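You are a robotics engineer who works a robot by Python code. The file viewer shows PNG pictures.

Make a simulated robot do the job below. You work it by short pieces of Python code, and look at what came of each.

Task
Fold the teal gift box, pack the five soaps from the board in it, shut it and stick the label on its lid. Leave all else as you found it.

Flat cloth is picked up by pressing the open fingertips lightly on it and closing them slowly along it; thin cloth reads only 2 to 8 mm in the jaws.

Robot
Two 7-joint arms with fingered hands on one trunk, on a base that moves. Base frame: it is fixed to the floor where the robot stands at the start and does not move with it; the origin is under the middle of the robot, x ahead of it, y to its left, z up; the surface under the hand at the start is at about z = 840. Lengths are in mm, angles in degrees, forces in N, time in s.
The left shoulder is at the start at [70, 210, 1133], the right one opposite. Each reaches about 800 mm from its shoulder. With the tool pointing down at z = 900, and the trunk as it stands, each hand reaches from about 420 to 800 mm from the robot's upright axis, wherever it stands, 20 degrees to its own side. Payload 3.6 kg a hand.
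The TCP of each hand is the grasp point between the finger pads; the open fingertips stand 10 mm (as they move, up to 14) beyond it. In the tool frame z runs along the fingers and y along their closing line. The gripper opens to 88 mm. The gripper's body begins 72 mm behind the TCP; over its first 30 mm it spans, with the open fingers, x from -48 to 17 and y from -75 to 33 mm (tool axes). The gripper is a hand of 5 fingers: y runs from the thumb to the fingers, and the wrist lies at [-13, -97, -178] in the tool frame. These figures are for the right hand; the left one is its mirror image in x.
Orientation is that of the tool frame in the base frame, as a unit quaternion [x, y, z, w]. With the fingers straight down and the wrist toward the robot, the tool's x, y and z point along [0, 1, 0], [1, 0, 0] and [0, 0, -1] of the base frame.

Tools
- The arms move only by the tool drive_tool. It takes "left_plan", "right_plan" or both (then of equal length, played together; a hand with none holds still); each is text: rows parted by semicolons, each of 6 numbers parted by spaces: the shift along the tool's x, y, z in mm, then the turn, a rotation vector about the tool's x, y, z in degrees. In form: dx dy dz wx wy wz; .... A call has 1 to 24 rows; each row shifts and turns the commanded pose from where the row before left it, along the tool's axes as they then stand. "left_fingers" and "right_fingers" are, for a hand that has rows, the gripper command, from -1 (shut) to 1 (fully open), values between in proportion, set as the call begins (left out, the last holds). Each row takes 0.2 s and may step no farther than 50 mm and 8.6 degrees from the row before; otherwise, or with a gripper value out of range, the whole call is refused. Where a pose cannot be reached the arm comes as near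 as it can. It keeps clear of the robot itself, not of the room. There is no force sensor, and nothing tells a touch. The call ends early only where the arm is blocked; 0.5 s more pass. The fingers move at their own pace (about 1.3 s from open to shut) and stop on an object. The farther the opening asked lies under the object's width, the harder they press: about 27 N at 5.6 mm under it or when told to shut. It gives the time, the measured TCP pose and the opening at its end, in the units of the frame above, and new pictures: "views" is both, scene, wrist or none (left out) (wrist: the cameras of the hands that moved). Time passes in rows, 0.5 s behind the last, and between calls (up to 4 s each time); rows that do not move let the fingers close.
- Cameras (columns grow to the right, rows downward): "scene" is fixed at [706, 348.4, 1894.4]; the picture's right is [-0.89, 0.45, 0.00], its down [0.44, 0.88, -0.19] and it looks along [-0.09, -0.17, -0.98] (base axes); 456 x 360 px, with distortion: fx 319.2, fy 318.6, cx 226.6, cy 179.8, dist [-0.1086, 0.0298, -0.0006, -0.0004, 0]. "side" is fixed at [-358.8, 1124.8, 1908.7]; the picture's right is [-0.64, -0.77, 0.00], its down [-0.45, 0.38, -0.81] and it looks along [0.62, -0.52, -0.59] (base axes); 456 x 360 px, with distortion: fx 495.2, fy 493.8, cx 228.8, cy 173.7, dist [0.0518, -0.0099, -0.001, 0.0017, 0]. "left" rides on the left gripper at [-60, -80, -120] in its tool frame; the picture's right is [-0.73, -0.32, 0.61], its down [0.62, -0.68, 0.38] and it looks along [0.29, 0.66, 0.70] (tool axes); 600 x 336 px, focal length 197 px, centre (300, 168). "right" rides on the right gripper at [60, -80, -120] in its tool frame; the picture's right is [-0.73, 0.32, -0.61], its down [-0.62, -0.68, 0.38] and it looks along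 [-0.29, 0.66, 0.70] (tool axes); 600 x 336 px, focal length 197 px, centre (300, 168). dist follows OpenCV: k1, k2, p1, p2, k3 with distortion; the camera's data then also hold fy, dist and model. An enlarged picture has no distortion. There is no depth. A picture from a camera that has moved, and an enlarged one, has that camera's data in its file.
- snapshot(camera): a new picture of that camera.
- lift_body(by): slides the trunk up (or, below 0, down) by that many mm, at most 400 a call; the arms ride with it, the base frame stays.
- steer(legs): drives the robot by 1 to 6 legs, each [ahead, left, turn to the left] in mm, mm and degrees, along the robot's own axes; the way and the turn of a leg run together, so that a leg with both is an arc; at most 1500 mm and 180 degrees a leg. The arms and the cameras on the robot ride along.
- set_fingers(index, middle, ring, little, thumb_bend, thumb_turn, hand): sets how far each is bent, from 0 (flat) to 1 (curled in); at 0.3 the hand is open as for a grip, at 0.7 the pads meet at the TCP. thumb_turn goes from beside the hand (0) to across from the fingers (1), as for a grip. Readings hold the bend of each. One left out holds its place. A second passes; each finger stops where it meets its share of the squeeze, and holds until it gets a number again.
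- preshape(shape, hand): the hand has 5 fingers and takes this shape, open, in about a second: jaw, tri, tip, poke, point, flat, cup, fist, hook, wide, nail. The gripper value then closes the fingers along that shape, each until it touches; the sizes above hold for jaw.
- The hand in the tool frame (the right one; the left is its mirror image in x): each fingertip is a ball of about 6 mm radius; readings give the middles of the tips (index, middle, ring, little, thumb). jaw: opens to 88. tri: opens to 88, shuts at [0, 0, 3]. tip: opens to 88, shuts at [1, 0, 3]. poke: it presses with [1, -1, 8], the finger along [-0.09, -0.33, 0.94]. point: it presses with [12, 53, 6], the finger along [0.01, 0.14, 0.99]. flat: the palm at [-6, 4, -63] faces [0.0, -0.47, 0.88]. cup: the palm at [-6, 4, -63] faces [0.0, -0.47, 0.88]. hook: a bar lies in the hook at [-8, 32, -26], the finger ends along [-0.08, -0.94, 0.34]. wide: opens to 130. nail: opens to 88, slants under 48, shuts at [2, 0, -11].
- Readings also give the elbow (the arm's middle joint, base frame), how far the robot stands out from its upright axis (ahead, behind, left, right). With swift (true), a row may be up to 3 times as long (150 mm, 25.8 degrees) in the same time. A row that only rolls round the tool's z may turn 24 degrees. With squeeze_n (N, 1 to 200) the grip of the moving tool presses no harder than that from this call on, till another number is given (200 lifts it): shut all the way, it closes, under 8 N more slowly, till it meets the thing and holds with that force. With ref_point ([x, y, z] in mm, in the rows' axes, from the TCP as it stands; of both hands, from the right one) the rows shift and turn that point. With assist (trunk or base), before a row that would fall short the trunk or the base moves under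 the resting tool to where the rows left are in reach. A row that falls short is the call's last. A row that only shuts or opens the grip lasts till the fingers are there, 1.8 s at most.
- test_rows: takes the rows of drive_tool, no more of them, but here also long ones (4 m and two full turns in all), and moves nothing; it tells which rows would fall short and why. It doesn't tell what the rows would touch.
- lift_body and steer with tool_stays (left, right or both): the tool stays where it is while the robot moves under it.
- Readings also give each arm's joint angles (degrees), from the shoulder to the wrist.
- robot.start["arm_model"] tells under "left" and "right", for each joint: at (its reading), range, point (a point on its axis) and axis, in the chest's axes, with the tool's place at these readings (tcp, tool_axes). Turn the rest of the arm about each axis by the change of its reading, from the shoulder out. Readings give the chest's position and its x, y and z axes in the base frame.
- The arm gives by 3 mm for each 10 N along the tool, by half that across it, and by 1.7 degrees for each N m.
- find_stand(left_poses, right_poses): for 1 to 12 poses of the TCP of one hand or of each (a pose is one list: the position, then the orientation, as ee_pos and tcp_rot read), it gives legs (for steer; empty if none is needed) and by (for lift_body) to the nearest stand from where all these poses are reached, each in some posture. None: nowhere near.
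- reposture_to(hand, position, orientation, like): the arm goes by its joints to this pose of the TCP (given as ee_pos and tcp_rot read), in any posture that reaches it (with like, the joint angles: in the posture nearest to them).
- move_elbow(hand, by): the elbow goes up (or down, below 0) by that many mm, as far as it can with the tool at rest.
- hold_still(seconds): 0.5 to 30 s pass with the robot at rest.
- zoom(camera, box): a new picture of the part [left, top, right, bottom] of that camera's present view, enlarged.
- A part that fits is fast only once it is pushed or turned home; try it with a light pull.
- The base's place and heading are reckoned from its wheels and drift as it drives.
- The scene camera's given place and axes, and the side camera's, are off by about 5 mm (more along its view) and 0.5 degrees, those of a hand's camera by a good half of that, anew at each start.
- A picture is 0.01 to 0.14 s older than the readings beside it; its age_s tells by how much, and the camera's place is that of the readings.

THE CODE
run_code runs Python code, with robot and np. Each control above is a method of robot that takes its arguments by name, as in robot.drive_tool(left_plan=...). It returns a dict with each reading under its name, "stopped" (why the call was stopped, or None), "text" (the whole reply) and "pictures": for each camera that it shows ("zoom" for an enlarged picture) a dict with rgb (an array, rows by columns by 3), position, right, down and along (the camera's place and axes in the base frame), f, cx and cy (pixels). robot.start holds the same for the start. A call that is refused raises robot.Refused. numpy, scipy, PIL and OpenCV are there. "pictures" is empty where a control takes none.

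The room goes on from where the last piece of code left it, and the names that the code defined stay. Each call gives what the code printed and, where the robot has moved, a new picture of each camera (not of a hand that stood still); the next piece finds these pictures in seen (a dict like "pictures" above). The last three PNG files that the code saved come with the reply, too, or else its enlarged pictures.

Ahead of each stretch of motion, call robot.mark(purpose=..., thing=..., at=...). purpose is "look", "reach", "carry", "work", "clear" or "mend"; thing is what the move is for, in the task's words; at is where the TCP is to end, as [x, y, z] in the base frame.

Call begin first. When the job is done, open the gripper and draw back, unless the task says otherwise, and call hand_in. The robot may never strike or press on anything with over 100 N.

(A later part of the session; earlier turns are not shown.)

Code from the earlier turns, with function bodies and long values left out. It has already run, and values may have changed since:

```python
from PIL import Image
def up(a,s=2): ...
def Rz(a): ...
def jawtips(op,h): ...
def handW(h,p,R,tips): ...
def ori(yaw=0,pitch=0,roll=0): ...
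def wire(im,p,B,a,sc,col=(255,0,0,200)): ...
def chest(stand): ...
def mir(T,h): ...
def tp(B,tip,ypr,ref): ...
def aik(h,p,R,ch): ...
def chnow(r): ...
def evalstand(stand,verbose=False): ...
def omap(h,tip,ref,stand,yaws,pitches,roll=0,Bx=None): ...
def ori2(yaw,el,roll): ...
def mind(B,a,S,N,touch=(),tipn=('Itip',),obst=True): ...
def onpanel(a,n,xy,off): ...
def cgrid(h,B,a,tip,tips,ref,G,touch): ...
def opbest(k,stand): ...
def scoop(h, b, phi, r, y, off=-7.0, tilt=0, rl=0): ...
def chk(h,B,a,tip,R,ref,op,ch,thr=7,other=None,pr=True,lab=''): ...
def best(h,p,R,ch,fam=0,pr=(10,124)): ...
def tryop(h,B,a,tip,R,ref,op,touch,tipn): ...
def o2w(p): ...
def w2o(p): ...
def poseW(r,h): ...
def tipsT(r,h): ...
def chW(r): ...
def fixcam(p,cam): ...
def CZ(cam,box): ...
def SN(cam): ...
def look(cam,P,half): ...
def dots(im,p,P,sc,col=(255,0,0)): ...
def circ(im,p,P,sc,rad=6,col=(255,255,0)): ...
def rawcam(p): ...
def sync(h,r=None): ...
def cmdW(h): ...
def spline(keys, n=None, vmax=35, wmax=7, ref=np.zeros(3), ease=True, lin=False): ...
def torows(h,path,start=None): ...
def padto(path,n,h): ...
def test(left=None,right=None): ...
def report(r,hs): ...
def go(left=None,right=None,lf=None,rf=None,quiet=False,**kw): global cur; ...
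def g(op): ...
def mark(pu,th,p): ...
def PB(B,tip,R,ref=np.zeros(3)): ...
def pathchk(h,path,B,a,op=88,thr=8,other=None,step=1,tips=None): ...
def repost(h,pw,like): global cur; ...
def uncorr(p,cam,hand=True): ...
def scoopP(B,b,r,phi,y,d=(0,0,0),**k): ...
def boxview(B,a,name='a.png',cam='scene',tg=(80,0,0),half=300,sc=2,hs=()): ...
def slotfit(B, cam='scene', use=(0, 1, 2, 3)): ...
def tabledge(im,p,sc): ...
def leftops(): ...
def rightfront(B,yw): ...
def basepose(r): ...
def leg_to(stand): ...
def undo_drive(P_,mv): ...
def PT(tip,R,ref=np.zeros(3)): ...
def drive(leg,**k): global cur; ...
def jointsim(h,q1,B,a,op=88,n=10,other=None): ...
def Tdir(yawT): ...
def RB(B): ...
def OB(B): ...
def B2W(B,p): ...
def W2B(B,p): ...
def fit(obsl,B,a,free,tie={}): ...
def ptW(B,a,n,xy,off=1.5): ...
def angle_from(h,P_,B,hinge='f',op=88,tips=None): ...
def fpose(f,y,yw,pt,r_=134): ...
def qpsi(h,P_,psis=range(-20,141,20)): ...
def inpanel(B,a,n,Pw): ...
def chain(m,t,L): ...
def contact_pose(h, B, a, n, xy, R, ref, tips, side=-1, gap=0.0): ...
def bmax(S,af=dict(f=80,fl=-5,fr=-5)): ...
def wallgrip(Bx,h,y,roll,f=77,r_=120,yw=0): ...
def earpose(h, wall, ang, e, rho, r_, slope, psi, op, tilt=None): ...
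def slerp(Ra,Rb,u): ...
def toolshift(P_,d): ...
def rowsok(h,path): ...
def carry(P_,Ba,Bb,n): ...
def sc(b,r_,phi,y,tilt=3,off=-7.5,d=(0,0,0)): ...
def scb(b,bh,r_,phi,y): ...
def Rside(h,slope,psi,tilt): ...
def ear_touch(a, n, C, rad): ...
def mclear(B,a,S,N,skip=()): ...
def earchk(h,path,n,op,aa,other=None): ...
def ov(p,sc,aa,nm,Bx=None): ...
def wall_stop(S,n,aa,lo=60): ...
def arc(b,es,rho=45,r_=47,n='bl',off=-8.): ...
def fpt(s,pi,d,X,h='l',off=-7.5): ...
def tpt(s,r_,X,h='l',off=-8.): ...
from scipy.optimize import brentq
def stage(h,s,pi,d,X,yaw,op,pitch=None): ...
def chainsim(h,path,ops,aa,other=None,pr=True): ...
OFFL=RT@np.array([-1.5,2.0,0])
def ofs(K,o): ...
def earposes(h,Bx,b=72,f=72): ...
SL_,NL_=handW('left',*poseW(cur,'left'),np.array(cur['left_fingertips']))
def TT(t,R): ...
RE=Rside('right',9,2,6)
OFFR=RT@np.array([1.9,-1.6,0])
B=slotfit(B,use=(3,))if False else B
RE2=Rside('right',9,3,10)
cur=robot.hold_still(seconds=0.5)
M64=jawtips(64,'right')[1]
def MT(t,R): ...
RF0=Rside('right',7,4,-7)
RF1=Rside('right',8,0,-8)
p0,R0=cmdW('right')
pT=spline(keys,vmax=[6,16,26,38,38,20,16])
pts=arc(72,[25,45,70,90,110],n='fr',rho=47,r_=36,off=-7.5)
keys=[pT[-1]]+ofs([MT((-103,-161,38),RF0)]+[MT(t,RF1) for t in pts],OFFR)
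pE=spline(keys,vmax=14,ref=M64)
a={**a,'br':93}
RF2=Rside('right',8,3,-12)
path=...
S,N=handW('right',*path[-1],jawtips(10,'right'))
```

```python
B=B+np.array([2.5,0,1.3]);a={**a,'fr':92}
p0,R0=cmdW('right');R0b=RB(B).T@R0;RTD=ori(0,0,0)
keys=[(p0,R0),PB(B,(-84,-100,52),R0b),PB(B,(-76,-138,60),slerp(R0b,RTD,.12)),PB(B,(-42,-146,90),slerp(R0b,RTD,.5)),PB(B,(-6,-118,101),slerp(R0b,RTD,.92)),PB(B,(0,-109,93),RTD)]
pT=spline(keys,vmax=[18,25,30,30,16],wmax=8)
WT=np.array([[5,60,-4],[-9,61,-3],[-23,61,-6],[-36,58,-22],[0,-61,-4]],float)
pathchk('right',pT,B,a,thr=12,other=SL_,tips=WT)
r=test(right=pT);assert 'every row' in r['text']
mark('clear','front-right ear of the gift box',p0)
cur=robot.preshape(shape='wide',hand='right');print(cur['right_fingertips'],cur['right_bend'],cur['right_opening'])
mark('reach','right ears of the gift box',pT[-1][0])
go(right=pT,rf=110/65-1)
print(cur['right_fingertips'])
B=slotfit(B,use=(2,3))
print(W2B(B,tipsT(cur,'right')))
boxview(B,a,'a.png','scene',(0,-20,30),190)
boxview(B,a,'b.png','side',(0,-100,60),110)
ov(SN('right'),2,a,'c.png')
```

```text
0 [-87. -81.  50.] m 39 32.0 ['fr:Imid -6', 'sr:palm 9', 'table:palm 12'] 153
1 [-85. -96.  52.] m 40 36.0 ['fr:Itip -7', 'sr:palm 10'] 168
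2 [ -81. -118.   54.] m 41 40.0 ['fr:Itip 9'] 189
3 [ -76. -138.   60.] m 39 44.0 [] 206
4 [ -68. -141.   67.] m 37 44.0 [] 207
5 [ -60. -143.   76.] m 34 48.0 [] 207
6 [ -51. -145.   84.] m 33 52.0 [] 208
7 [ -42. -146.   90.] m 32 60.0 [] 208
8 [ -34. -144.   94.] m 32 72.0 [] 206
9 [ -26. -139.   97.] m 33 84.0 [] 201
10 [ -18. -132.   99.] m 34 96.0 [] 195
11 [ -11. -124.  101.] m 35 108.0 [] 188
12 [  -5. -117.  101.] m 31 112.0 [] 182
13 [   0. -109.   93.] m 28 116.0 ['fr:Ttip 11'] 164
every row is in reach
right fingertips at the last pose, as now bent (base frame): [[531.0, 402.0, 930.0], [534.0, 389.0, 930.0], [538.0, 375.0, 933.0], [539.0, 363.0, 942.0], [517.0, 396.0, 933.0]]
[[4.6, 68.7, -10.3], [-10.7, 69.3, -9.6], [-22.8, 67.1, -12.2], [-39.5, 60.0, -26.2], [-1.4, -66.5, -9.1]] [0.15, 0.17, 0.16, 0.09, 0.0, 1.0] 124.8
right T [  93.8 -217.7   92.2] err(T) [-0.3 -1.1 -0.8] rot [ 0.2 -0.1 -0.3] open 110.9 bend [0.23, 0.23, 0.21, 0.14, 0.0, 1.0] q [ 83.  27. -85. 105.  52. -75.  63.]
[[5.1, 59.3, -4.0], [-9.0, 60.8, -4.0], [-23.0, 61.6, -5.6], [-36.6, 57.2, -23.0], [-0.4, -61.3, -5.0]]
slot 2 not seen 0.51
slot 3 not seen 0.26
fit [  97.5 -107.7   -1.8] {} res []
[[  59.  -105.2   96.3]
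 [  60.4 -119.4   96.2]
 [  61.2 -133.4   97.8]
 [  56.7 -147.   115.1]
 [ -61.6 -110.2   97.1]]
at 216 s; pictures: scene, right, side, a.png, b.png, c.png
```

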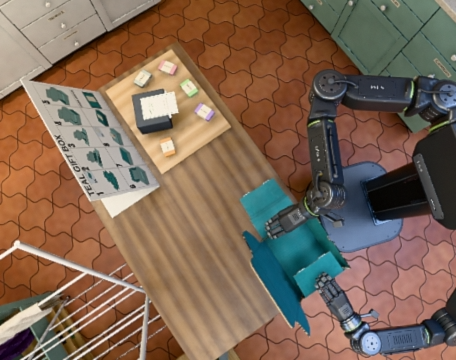

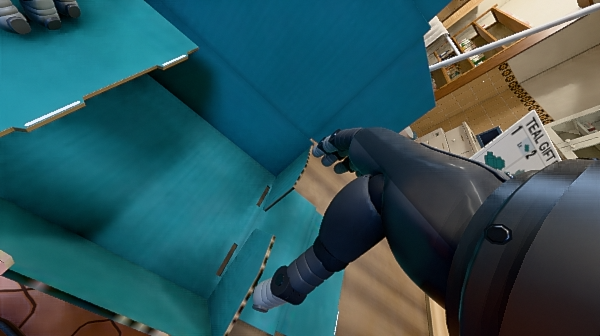

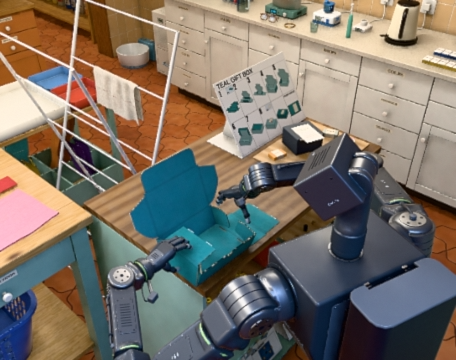

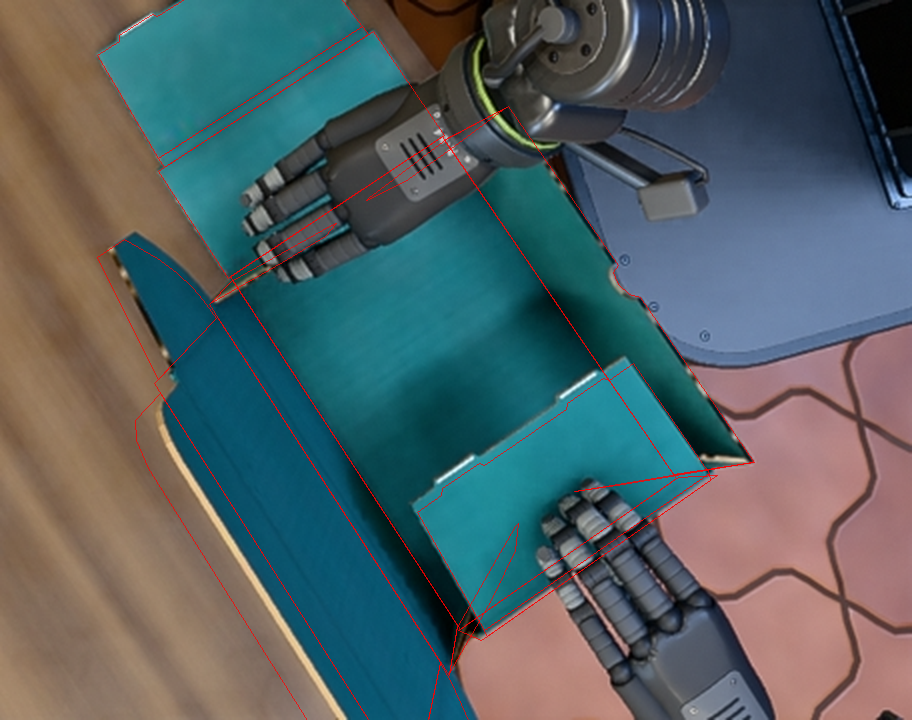

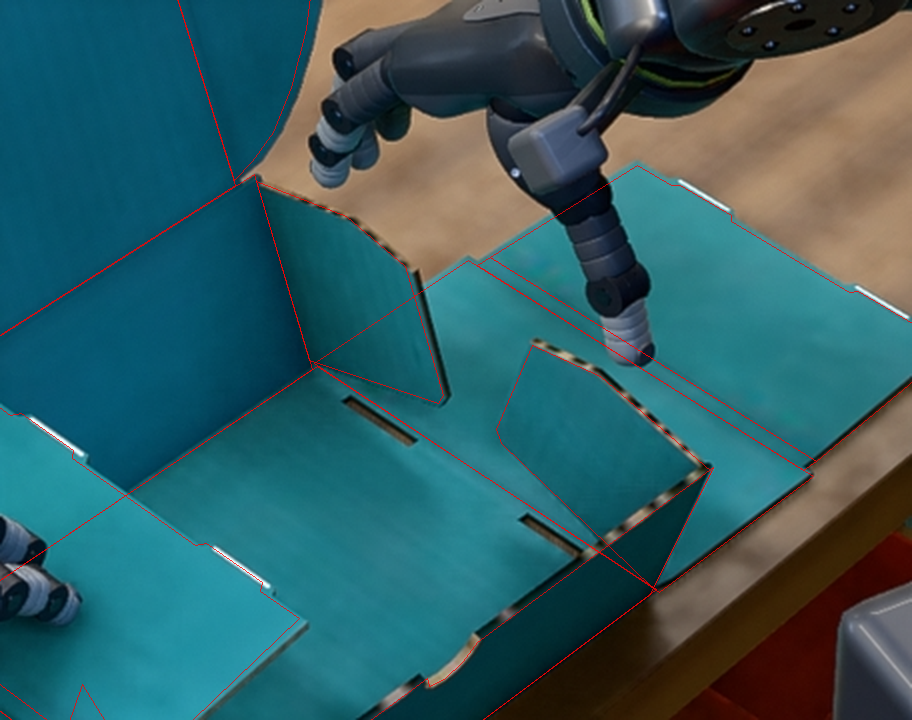

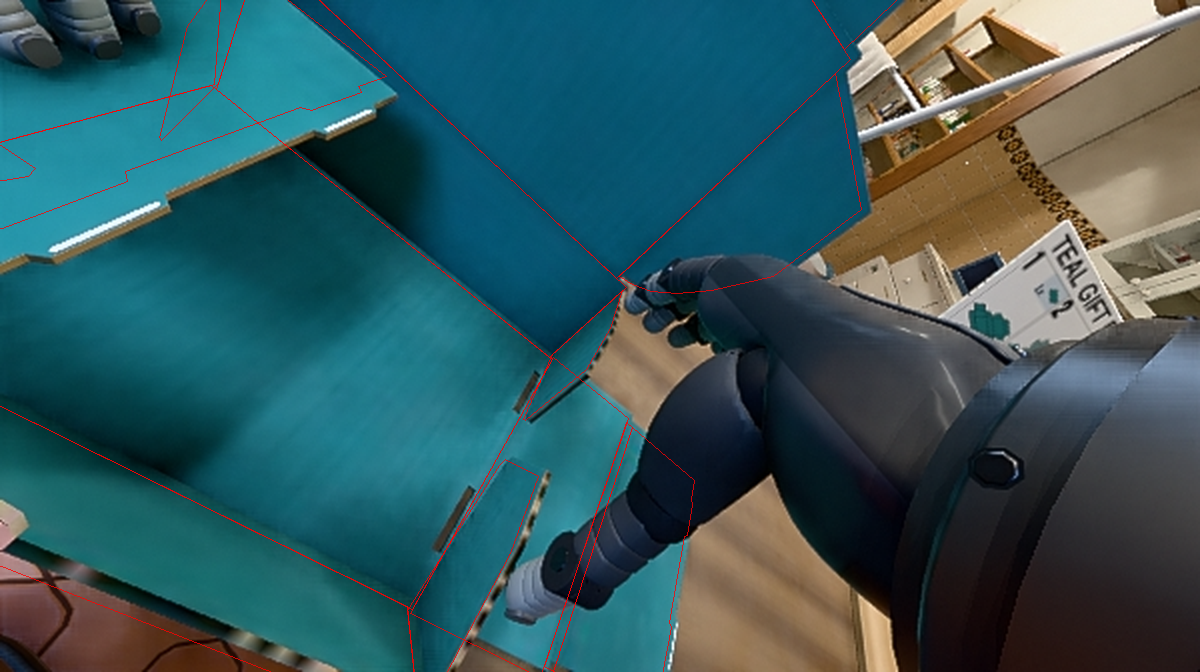

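```python
pD=look('side',B2W(B,(0,-108,60)),75);pR_=CZ('right',[180,110,440,336]);pS=look('scene',B2W(B,(0,-60,60)),130)
TR=tipsT(cur,'right')
for p,sc,nm in((pD,2,'a.png'),(pR_,1.8,'b.png'),(pS,2,'c.png')):
    circ(wire(up(p['rgb'],sc),p,B,a,sc),p,TR,sc).save(nm)
print(pR_['rgb'].shape)
```

```text
(336, 600, 3)
at 216 s; pictures: a.png, b.png, c.png
```

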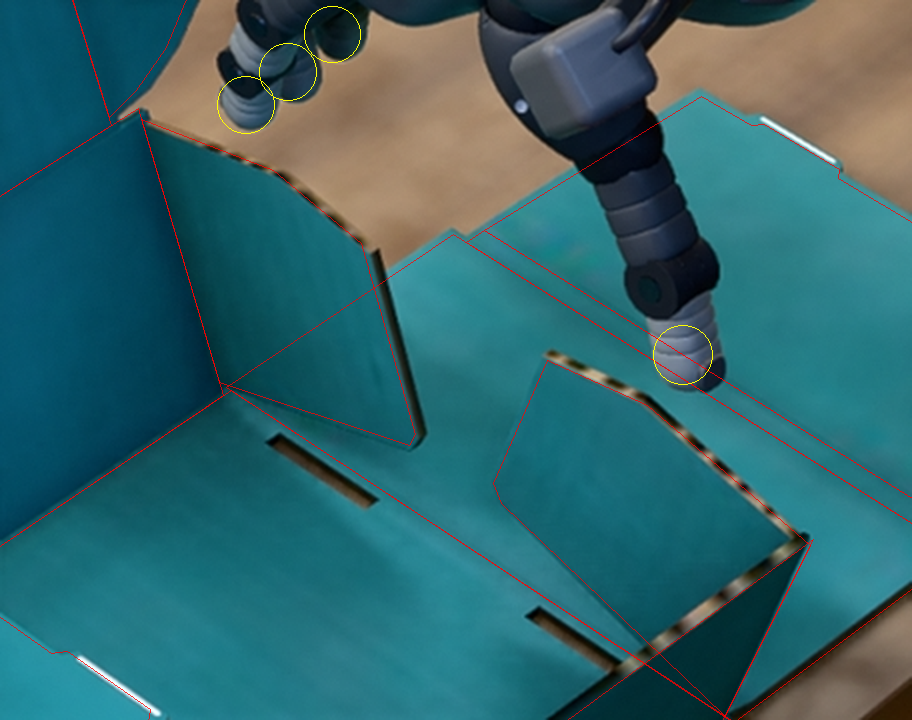

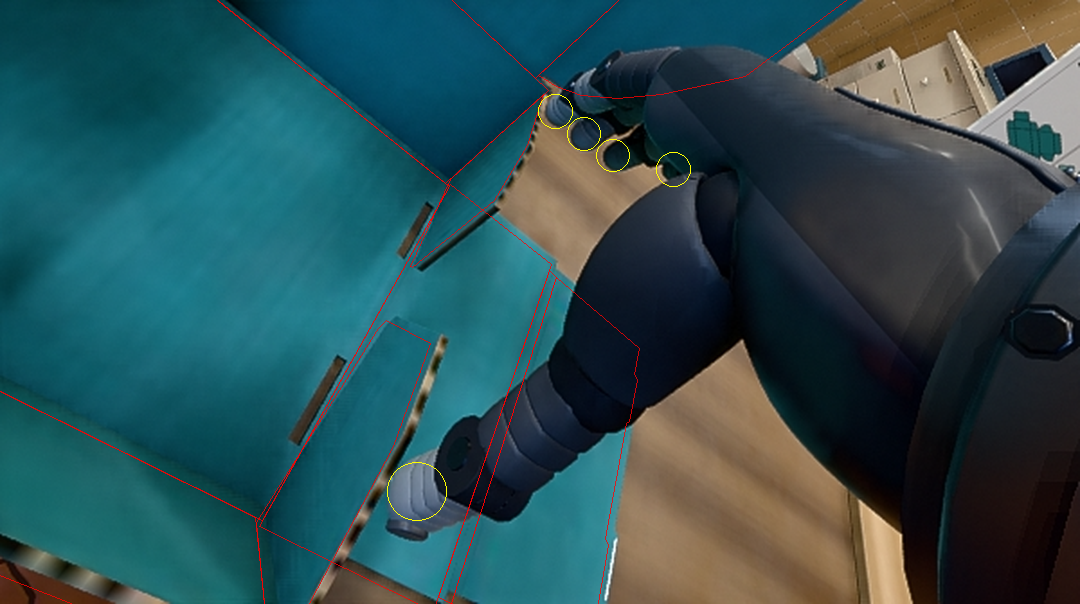

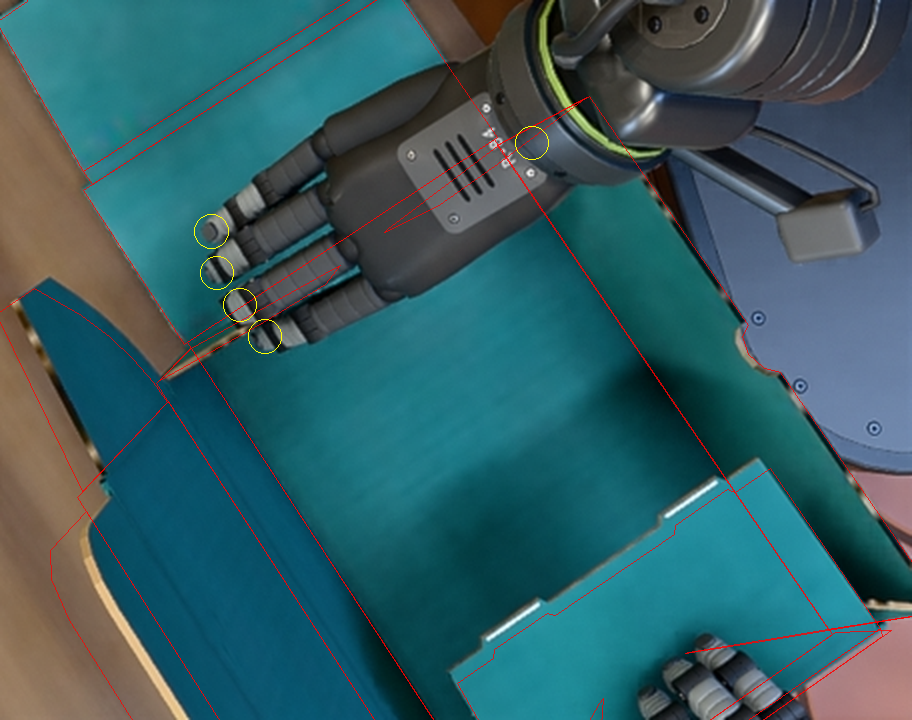

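```python
pc,Rc=cmdW('right');d=RB(B)@[1.3,-2.15,0];Rn=Rz(-1.6)@Rc
pR=[(pc+d*.8+[0,0,-6],Rz(-1.3)@Rc),(pc+d+[0,0,-11],Rn),(pc+d+[0,0,-15],Rn),(pc+d+[0,0,-18],Rn)]
print(W2B(B,tipsT(cur,'left')))
T=jawtips(58,'left');f=np.array([-12,89.5,95.]);yaw=-88
pt=brentq(lambda p:(f+ori(yaw,p,0)@(T[4]-T[0]))[1]-124,10,85);print(pt)
pL=[cmdW('left')]*4+spline([cmdW('left')]+ofs([PB(B,f,ori(yaw,pt,0),T[0])],OFFL),n=4,ref=T[0])
r=test(left=pL,right=padto(pR,8,'right'));assert 'every row' in r['text']
mark('work','front and back walls of the gift box',pR[-1][0])
go(left=pL,right=pR)
print(W2B(B,tipsT(cur,'right')),W2B(B,tipsT(cur,'left')))
a={**a,'sl':88,'pl':33,'il':33,'fl':92,'bl':100,'br':92,'fr':90}
boxview(B,a,'a.png','scene',(0,10,50),170)
boxview(B,a,'b.png','side',(0,0,60),150)
ov(CZ('right',[180,110,440,336]),1.8,a,'c.png')
```

```text
[[-10.6  73.6  84.7]
 [  2.   73.3  83.5]
 [ 16.4  76.8  84.7]
 [ 29.7  82.3  94.9]
 [ -6.8 120.8  29.4]]
61.011760108484395
every row is in reach
left fingertips at the last pose, as now bent (base frame): [[487.0, 592.0, 937.0], [500.0, 594.0, 937.0], [514.0, 599.0, 937.0], [525.0, 609.0, 945.0], [486.0, 627.0, 874.0]]
right fingertips at the last pose, as now bent (base frame): [[580.0, 405.0, 918.0], [583.0, 391.0, 918.0], [585.0, 377.0, 920.0], [581.0, 364.0, 937.0], [460.0, 389.0, 919.0]]
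left T [95.   1.5 64.7] err(T) [ 3.2 -1.4 -1.4] rot [ 0.   0.  -0.2] open 58.8 bend [0.43, 0.47, 0.44, 0.43, 0.42, 0.99] q [  3.  39.  -2.  96. 135. -64. -86.]
right T [  94.8 -217.4   74.4] err(T) [-0.5  1.4 -0.6] rot [ 0.2 -0.3 -0. ] open 109.2 bend [0.21, 0.23, 0.21, 0.14, 0.0, 1.0] q [ 88.  27. -94. 105.  52. -70.  69.]
[[  61.9 -106.4   78.5]
 [  61.2 -120.5   78.7]
 [  61.6 -134.5   80.3]
 [  56.7 -148.1   97.6]
 [ -60.6 -108.4   79. ]] [[-10.   88.1  93.3]
 [  3.6  91.8  90.1]
 [ 17.8  93.1  95. ]
 [ 30.9 101.  103.8]
 [ -6.1 123.5  31.5]]
at 219 s; pictures: scene, right, left, side, a.png, b.png, c.png
```

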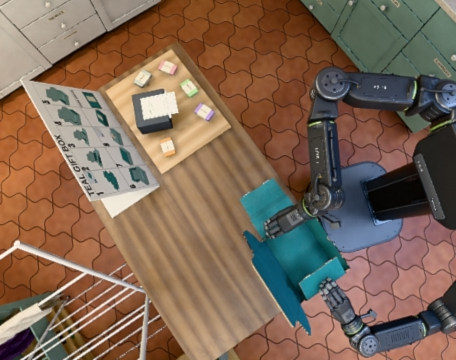

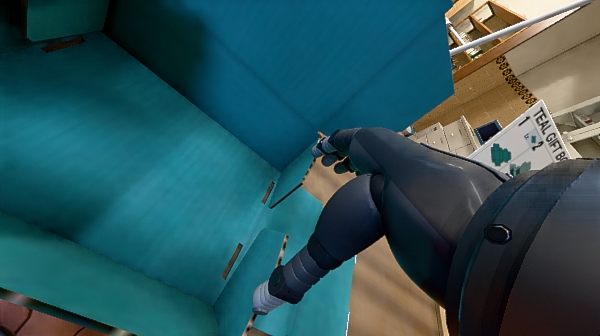

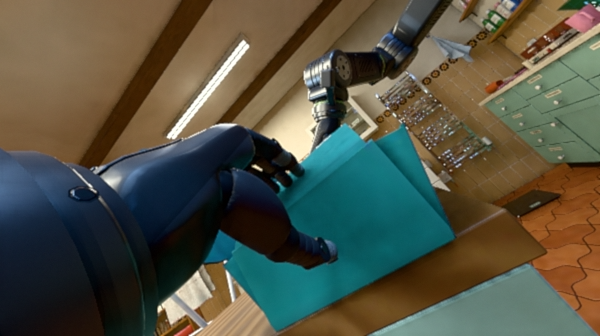

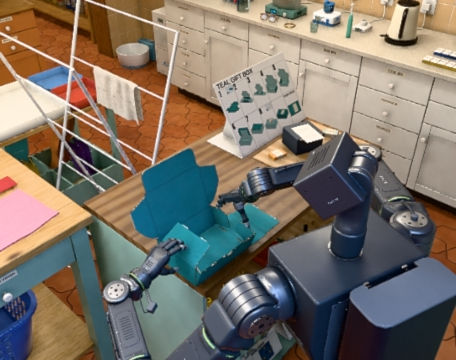

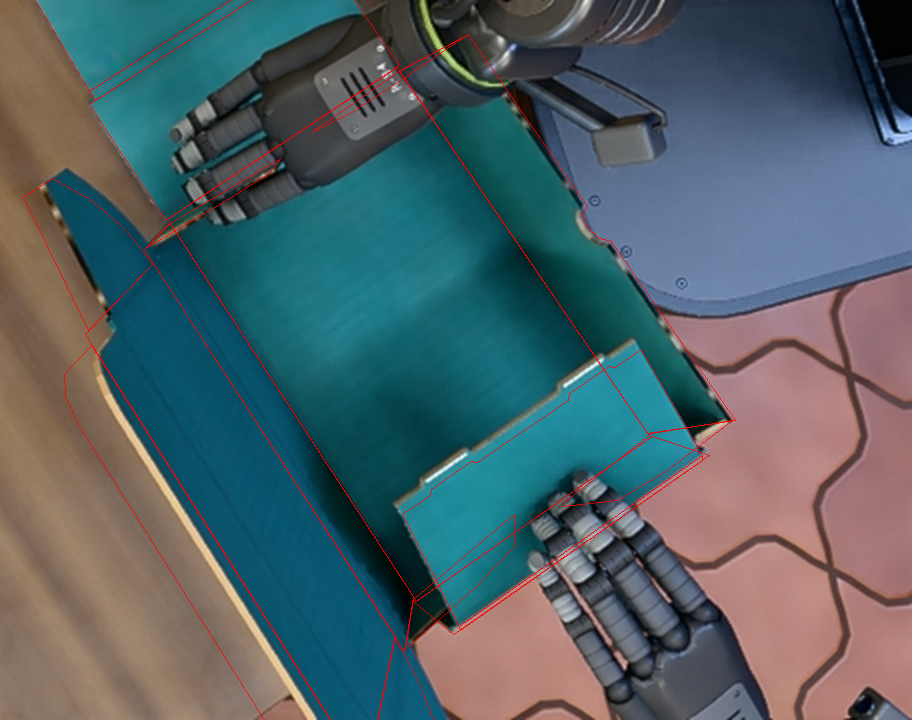

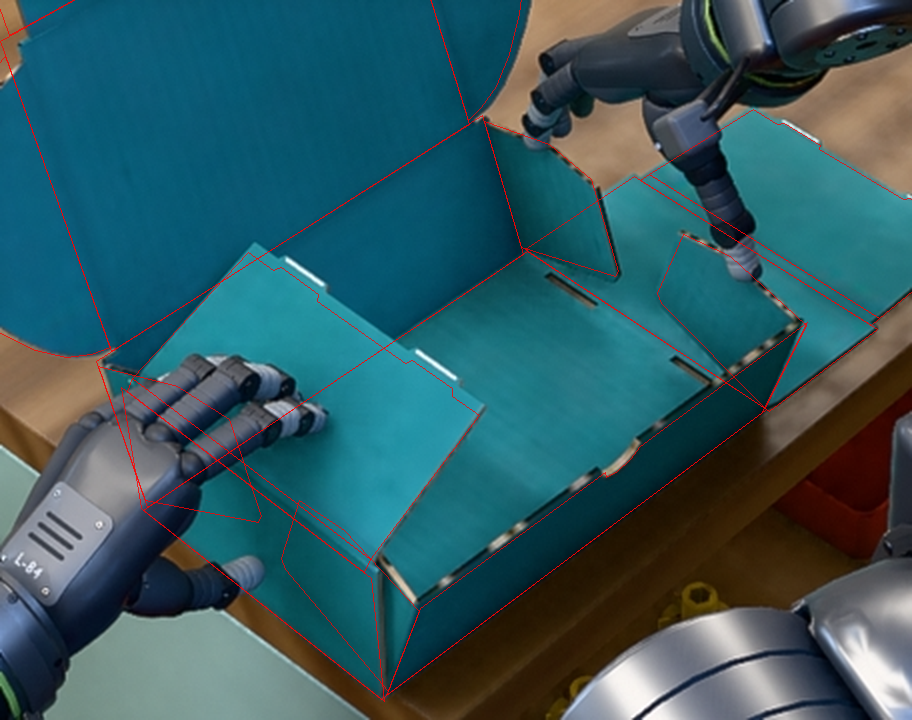

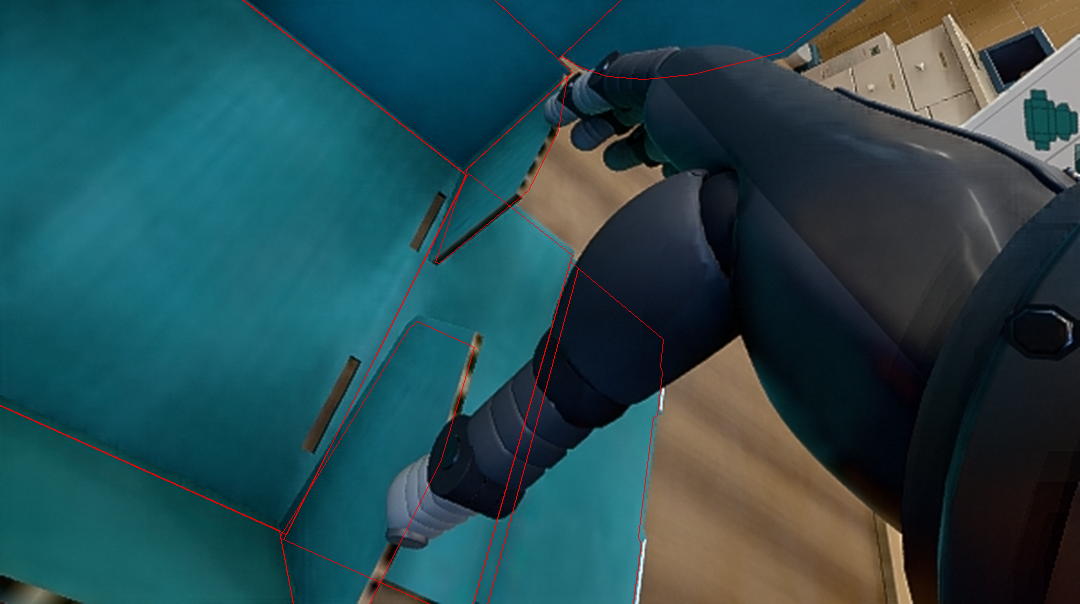

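```python
TR=tipsT(cur,'right')
p1=look('side',TR[4],38);p2=look('side',TR[0],38);p3=CZ('right',[300,230,420,336])
ims=[np.array(circ(wire(up(p['rgb'],1.5),p,B,a,1.5),p,TR,1.5)) for p in(p1,p2)]
Image.fromarray(np.hstack(ims)).save('a.png')
p4=CZ('right',[280,120,370,180])
ims=[np.array(circ(wire(up(p['rgb'],1.2),p,B,a,1.2),p,TR,1.2)) for p in(p3,p4)]
Image.fromarray(np.hstack(ims)).save('b.png')
p5=look('scene',TR[0],38);circ(wire(up(p5['rgb'],2),p5,B,a,2),p5,TR,2).save('c.png')
```

```text
at 219 s; pictures: a.png, b.png, c.png
```

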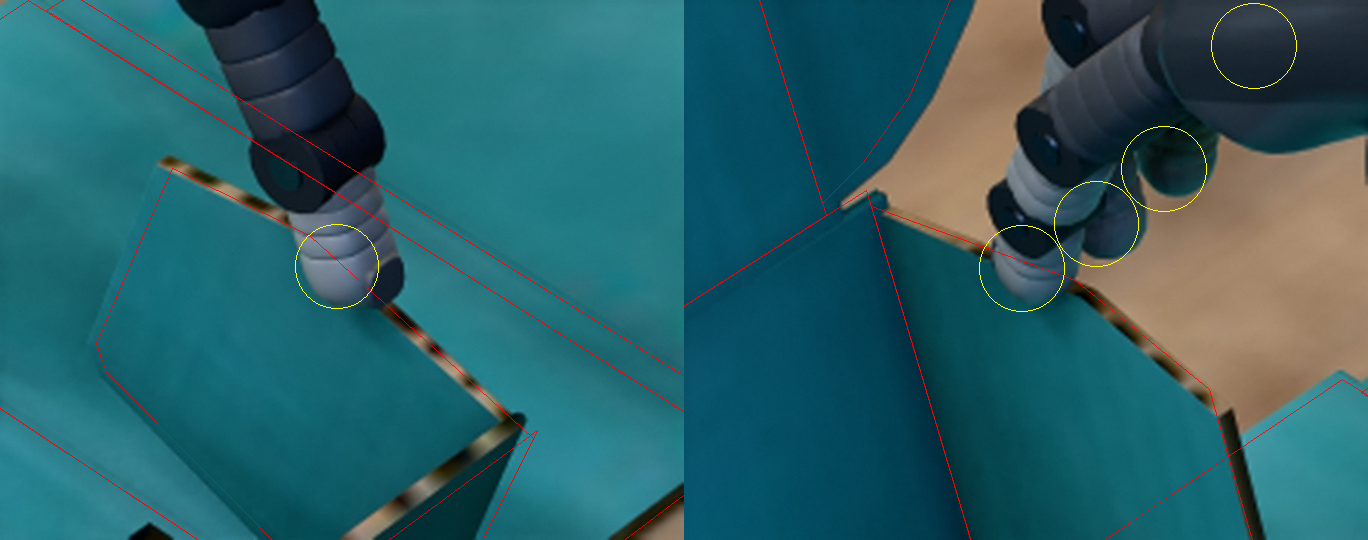

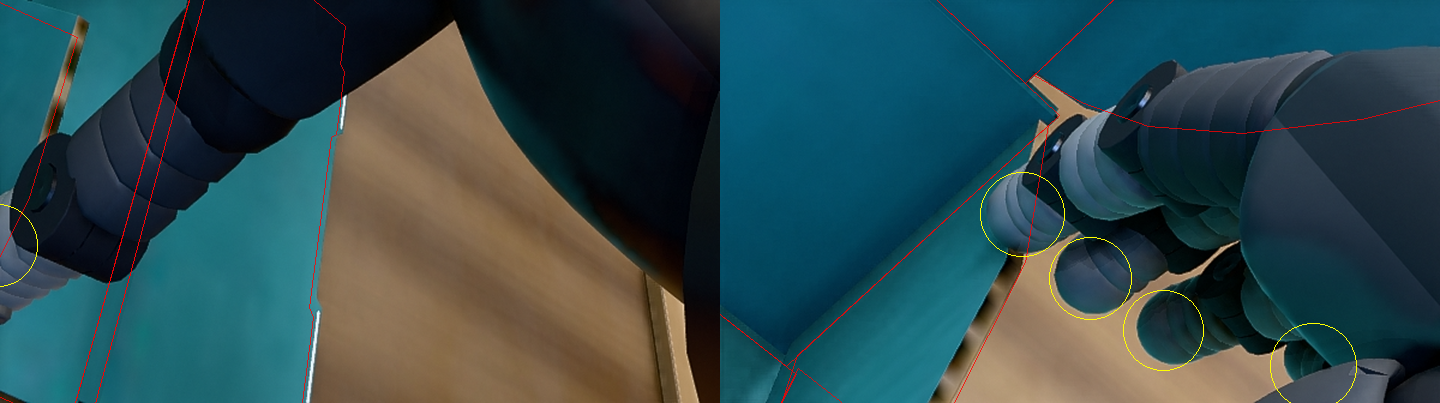

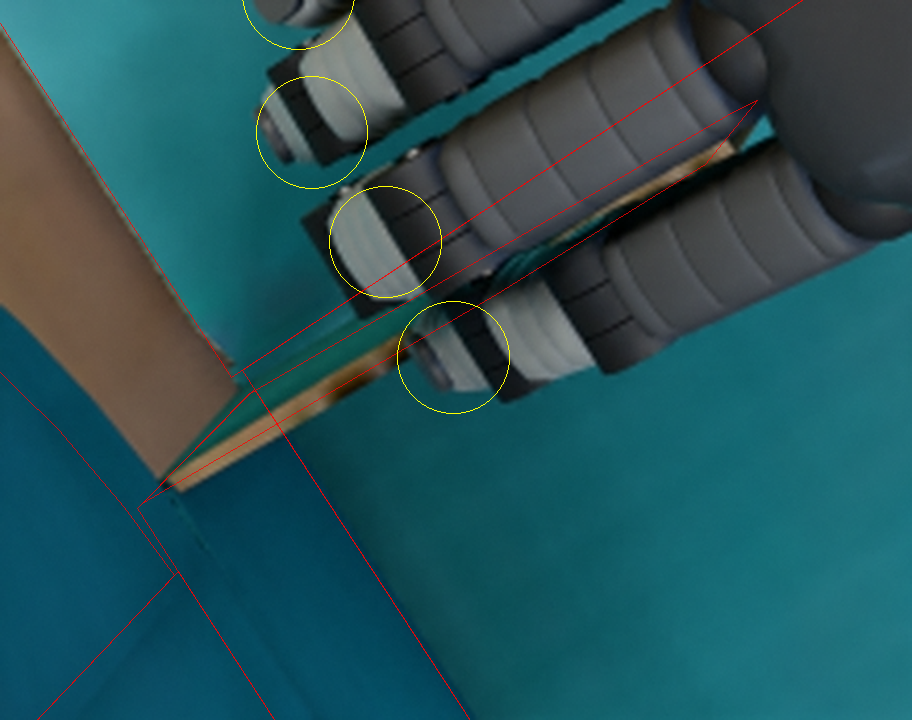

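```python
pc,Rc=cmdW('right')
go(right=[(pc+[0,0,-3.5],Rc)])
print(W2B(B,tipsT(cur,'right')))
cur=robot.set_fingers(index=.37,middle=.37,ring=.37,little=.37,thumb_bend=.37,hand='right')
report(cur,['right']);print(W2B(B,tipsT(cur,'right')))
a={**a,'f':87,'b':87}
pS=look('scene',B2W(B,(0,10,50)),170);pD=look('side',B2W(B,(0,0,60)),150)
ov(pS,2,a,'a.png');ov(pD,2,a,'b.png')
ov(CZ('right',[180,110,440,336]),1.8,a,'c.png')
```

```text
right T [  94.5 -218.9   69.9] err(T) [-0.8 -0.1 -1.6] rot [ 0.1 -0.1 -0.2] open 110.4 bend [0.23, 0.23, 0.21, 0.14, 0.0, 1.0] q [ 87.  27. -94. 105.  52. -70.  70.]
[[  60.5 -108.    73.7]
 [  60.9 -122.2   73.9]
 [  61.3 -136.2   75.5]
 [  56.5 -149.7   92.9]
 [ -60.8 -109.7   74.8]]
right T [  94.3 -218.7   70.2] err(T) [-1.   0.1 -1.3] rot [ 0.1 -0.1 -0.2] open 70.3 bend [0.37, 0.37, 0.37, 0.38, 0.38, 1.0] q [ 87.  27. -94. 105.  52. -70.  70.]
[[  43.6 -108.1   66.9]
 [  42.7 -121.1   67.4]
 [  42.1 -135.4   70. ]
 [  41.8 -147.9   83.2]
 [ -41.  -120.8   69.8]]
at 222 s; pictures: scene, right, side, a.png, b.png, c.png
```

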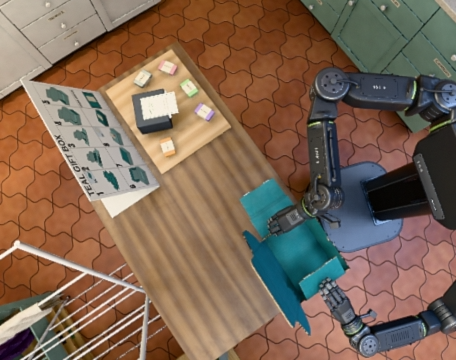

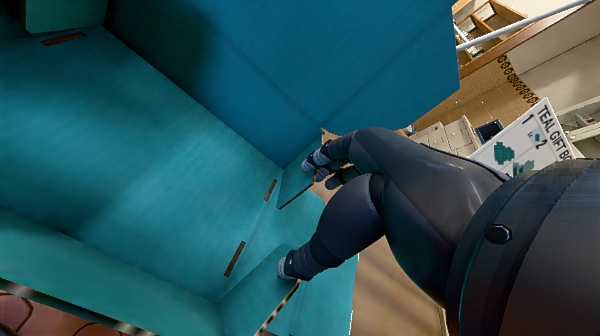

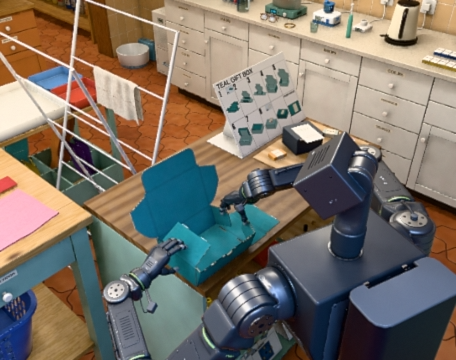

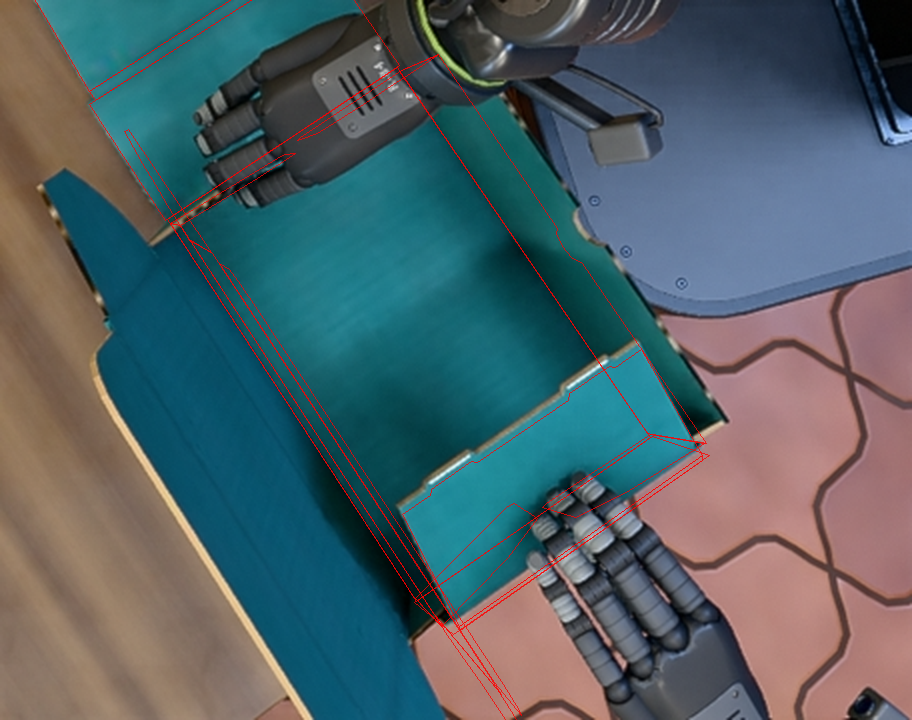

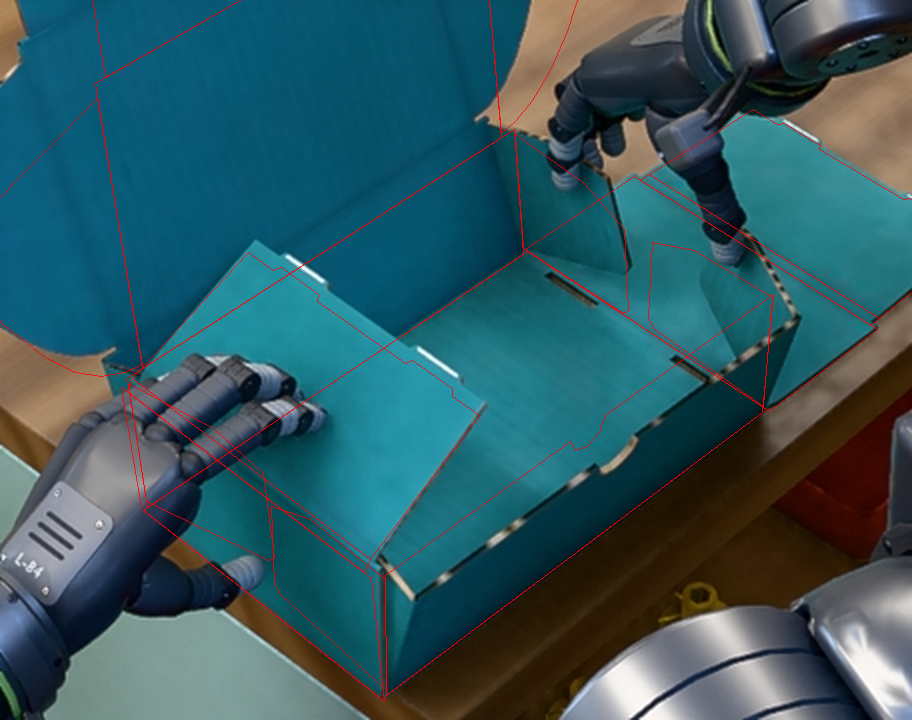

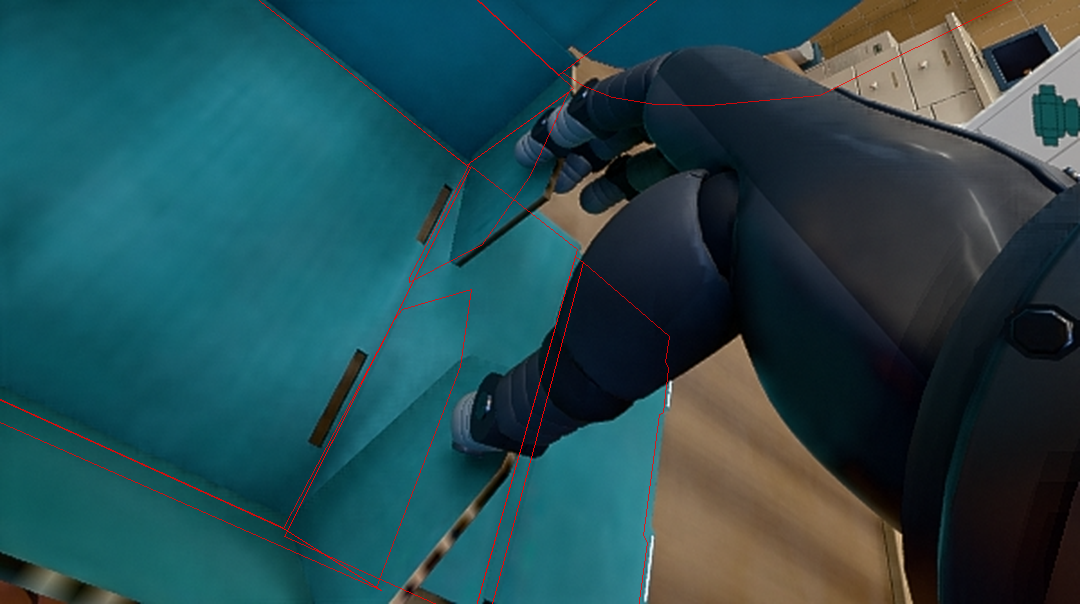

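```python
a={**a,'f':74,'b':72,'fr':85,'br':90}
WO=np.array([[4.6,68.7,-10.3],[-10.7,69.3,-9.6],[-22.8,67.1,-12.2],[-39.5,60.0,-26.2],[-1.4,-66.5,-9.1]])
TC=np.array([0,-60,-21.])
RZ=Rside('right',6,12,16)
pc,Rc=cmdW('right');Rb=RB(B).T@Rc
keys=[(pc,Rc),(pc+[0,0,24],Rc),PB(B,(4,-122,108),slerp(Rb,RZ,.4)),PB(B,(12,-122,95),slerp(Rb,RZ,.8)),PB(B,(-44,-115,96),RZ,TC)]
pT=spline(keys,vmax=[10,25,25,20],wmax=8)
pathchk('right',pT,B,a,thr=10,other=SL_,tips=WO)
r=test(right=pT)
```

```text
0 [   1. -111.   78.] m 28 116.0 ['fr:Ttip 5', 'br:Itip 7'] 155
1 [   1. -111.   85.] m 28 116.0 [] 158
2 [   1. -111.   91.] m 27 116.0 [] 162
3 [   1. -111.   96.] m 27 116.0 [] 164
4 [   1. -112.   99.] m 28 116.0 [] 170
5 [   2. -114.  102.] m 30 116.0 [] 181
6 [   2. -117.  104.] m 32 112.0 [] 186
7 [   3. -119.  106.] m 36 104.0 [] 188
8 [   3. -121.  108.] m 39 100.0 [] 190
9 [   4. -122.  108.] m 40 96.0 [] 190
10 [   6. -122.  107.] m 40 92.0 [] 189
11 [   7. -122.  105.] m 41 84.0 [] 188
12 [   9. -122.  103.] m 42 80.0 [] 187
13 [  10. -122.  100.] m 43 76.0 [] 186
14 [  12. -122.   96.] m 44 72.0 [] 185
15 [  13. -121.   93.] m 45 68.0 [] 184
16 [  14. -117.   88.] m 46 60.0 [] 180
17 [  15. -112.   82.] m 47 56.0 [] 174
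18 [  16. -107.   77.] m 48 56.0 ['fr:Ttip 10'] 168
every row is in reach
right fingertips at the last pose, as now bent (base frame): [[578.0, 400.0, 908.0], [574.0, 398.0, 895.0], [570.0, 393.0, 882.0], [565.0, 378.0, 872.0], [493.0, 404.0, 916.0]]
at 222 s; pictures: scene, side
```

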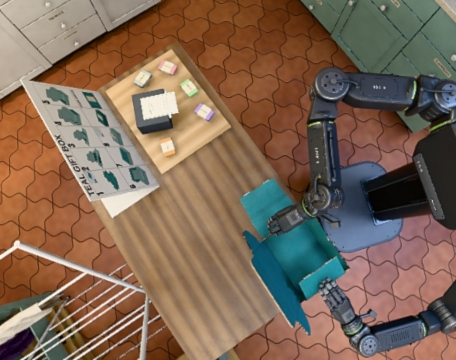

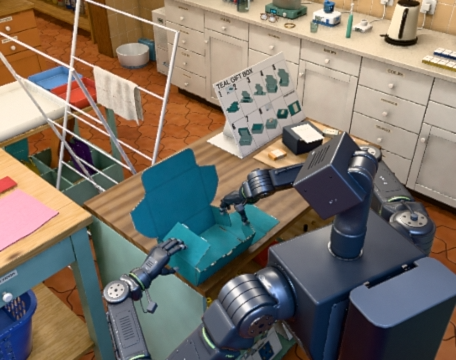

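```python
mark('mend','front and back walls of the gift box',pT[-1][0])
go(right=pT[:3],quiet=True)
go(right=ofs(pT[3:],OFFR*.5),rf=1)
print(cur['right_fingertips']);TR=tipsT(cur,'right');print(W2B(B,TR))
B=slotfit(B,use=(2,3))
pS=look('scene',B2W(B,(0,-80,50)),130);pD=look('side',B2W(B,(0,-100,60)),100);pR_=SN('right')
for p,sc,nm in((pS,2,'a.png'),(pD,2,'b.png'),(pR_,2,'c.png')):
    circ(wire(up(p['rgb'],sc),p,B,a,sc),p,TR,sc).save(nm)
```

```text
right T [ 109.2 -216.8   75.8] err(T) [-1.8 -0.9 -0.7] rot [0.3 0.  0. ] open 128.9 bend [0.13, 0.15, 0.12, 0.0, 0.0, 1.0] q [ 54.  42. -72.  96. 100. -16.  59.]
[[4.0, 71.1, -11.7], [-9.2, 71.0, -10.6], [-22.5, 70.7, -13.8], [-37.9, 64.8, -30.9], [-0.2, -71.2, -13.1]]
[[  81.2 -134.4   62.1]
 [  77.4 -134.6   49.4]
 [  72.7 -138.9   37.4]
 [  59.7 -155.9   26.9]
 [ -54.1 -106.8   96.9]]
fit [  99.9 -111.6   -2.5] {} res [0.2 0.2]
at 227 s; pictures: scene, right, side, a.png, b.png, c.png
```

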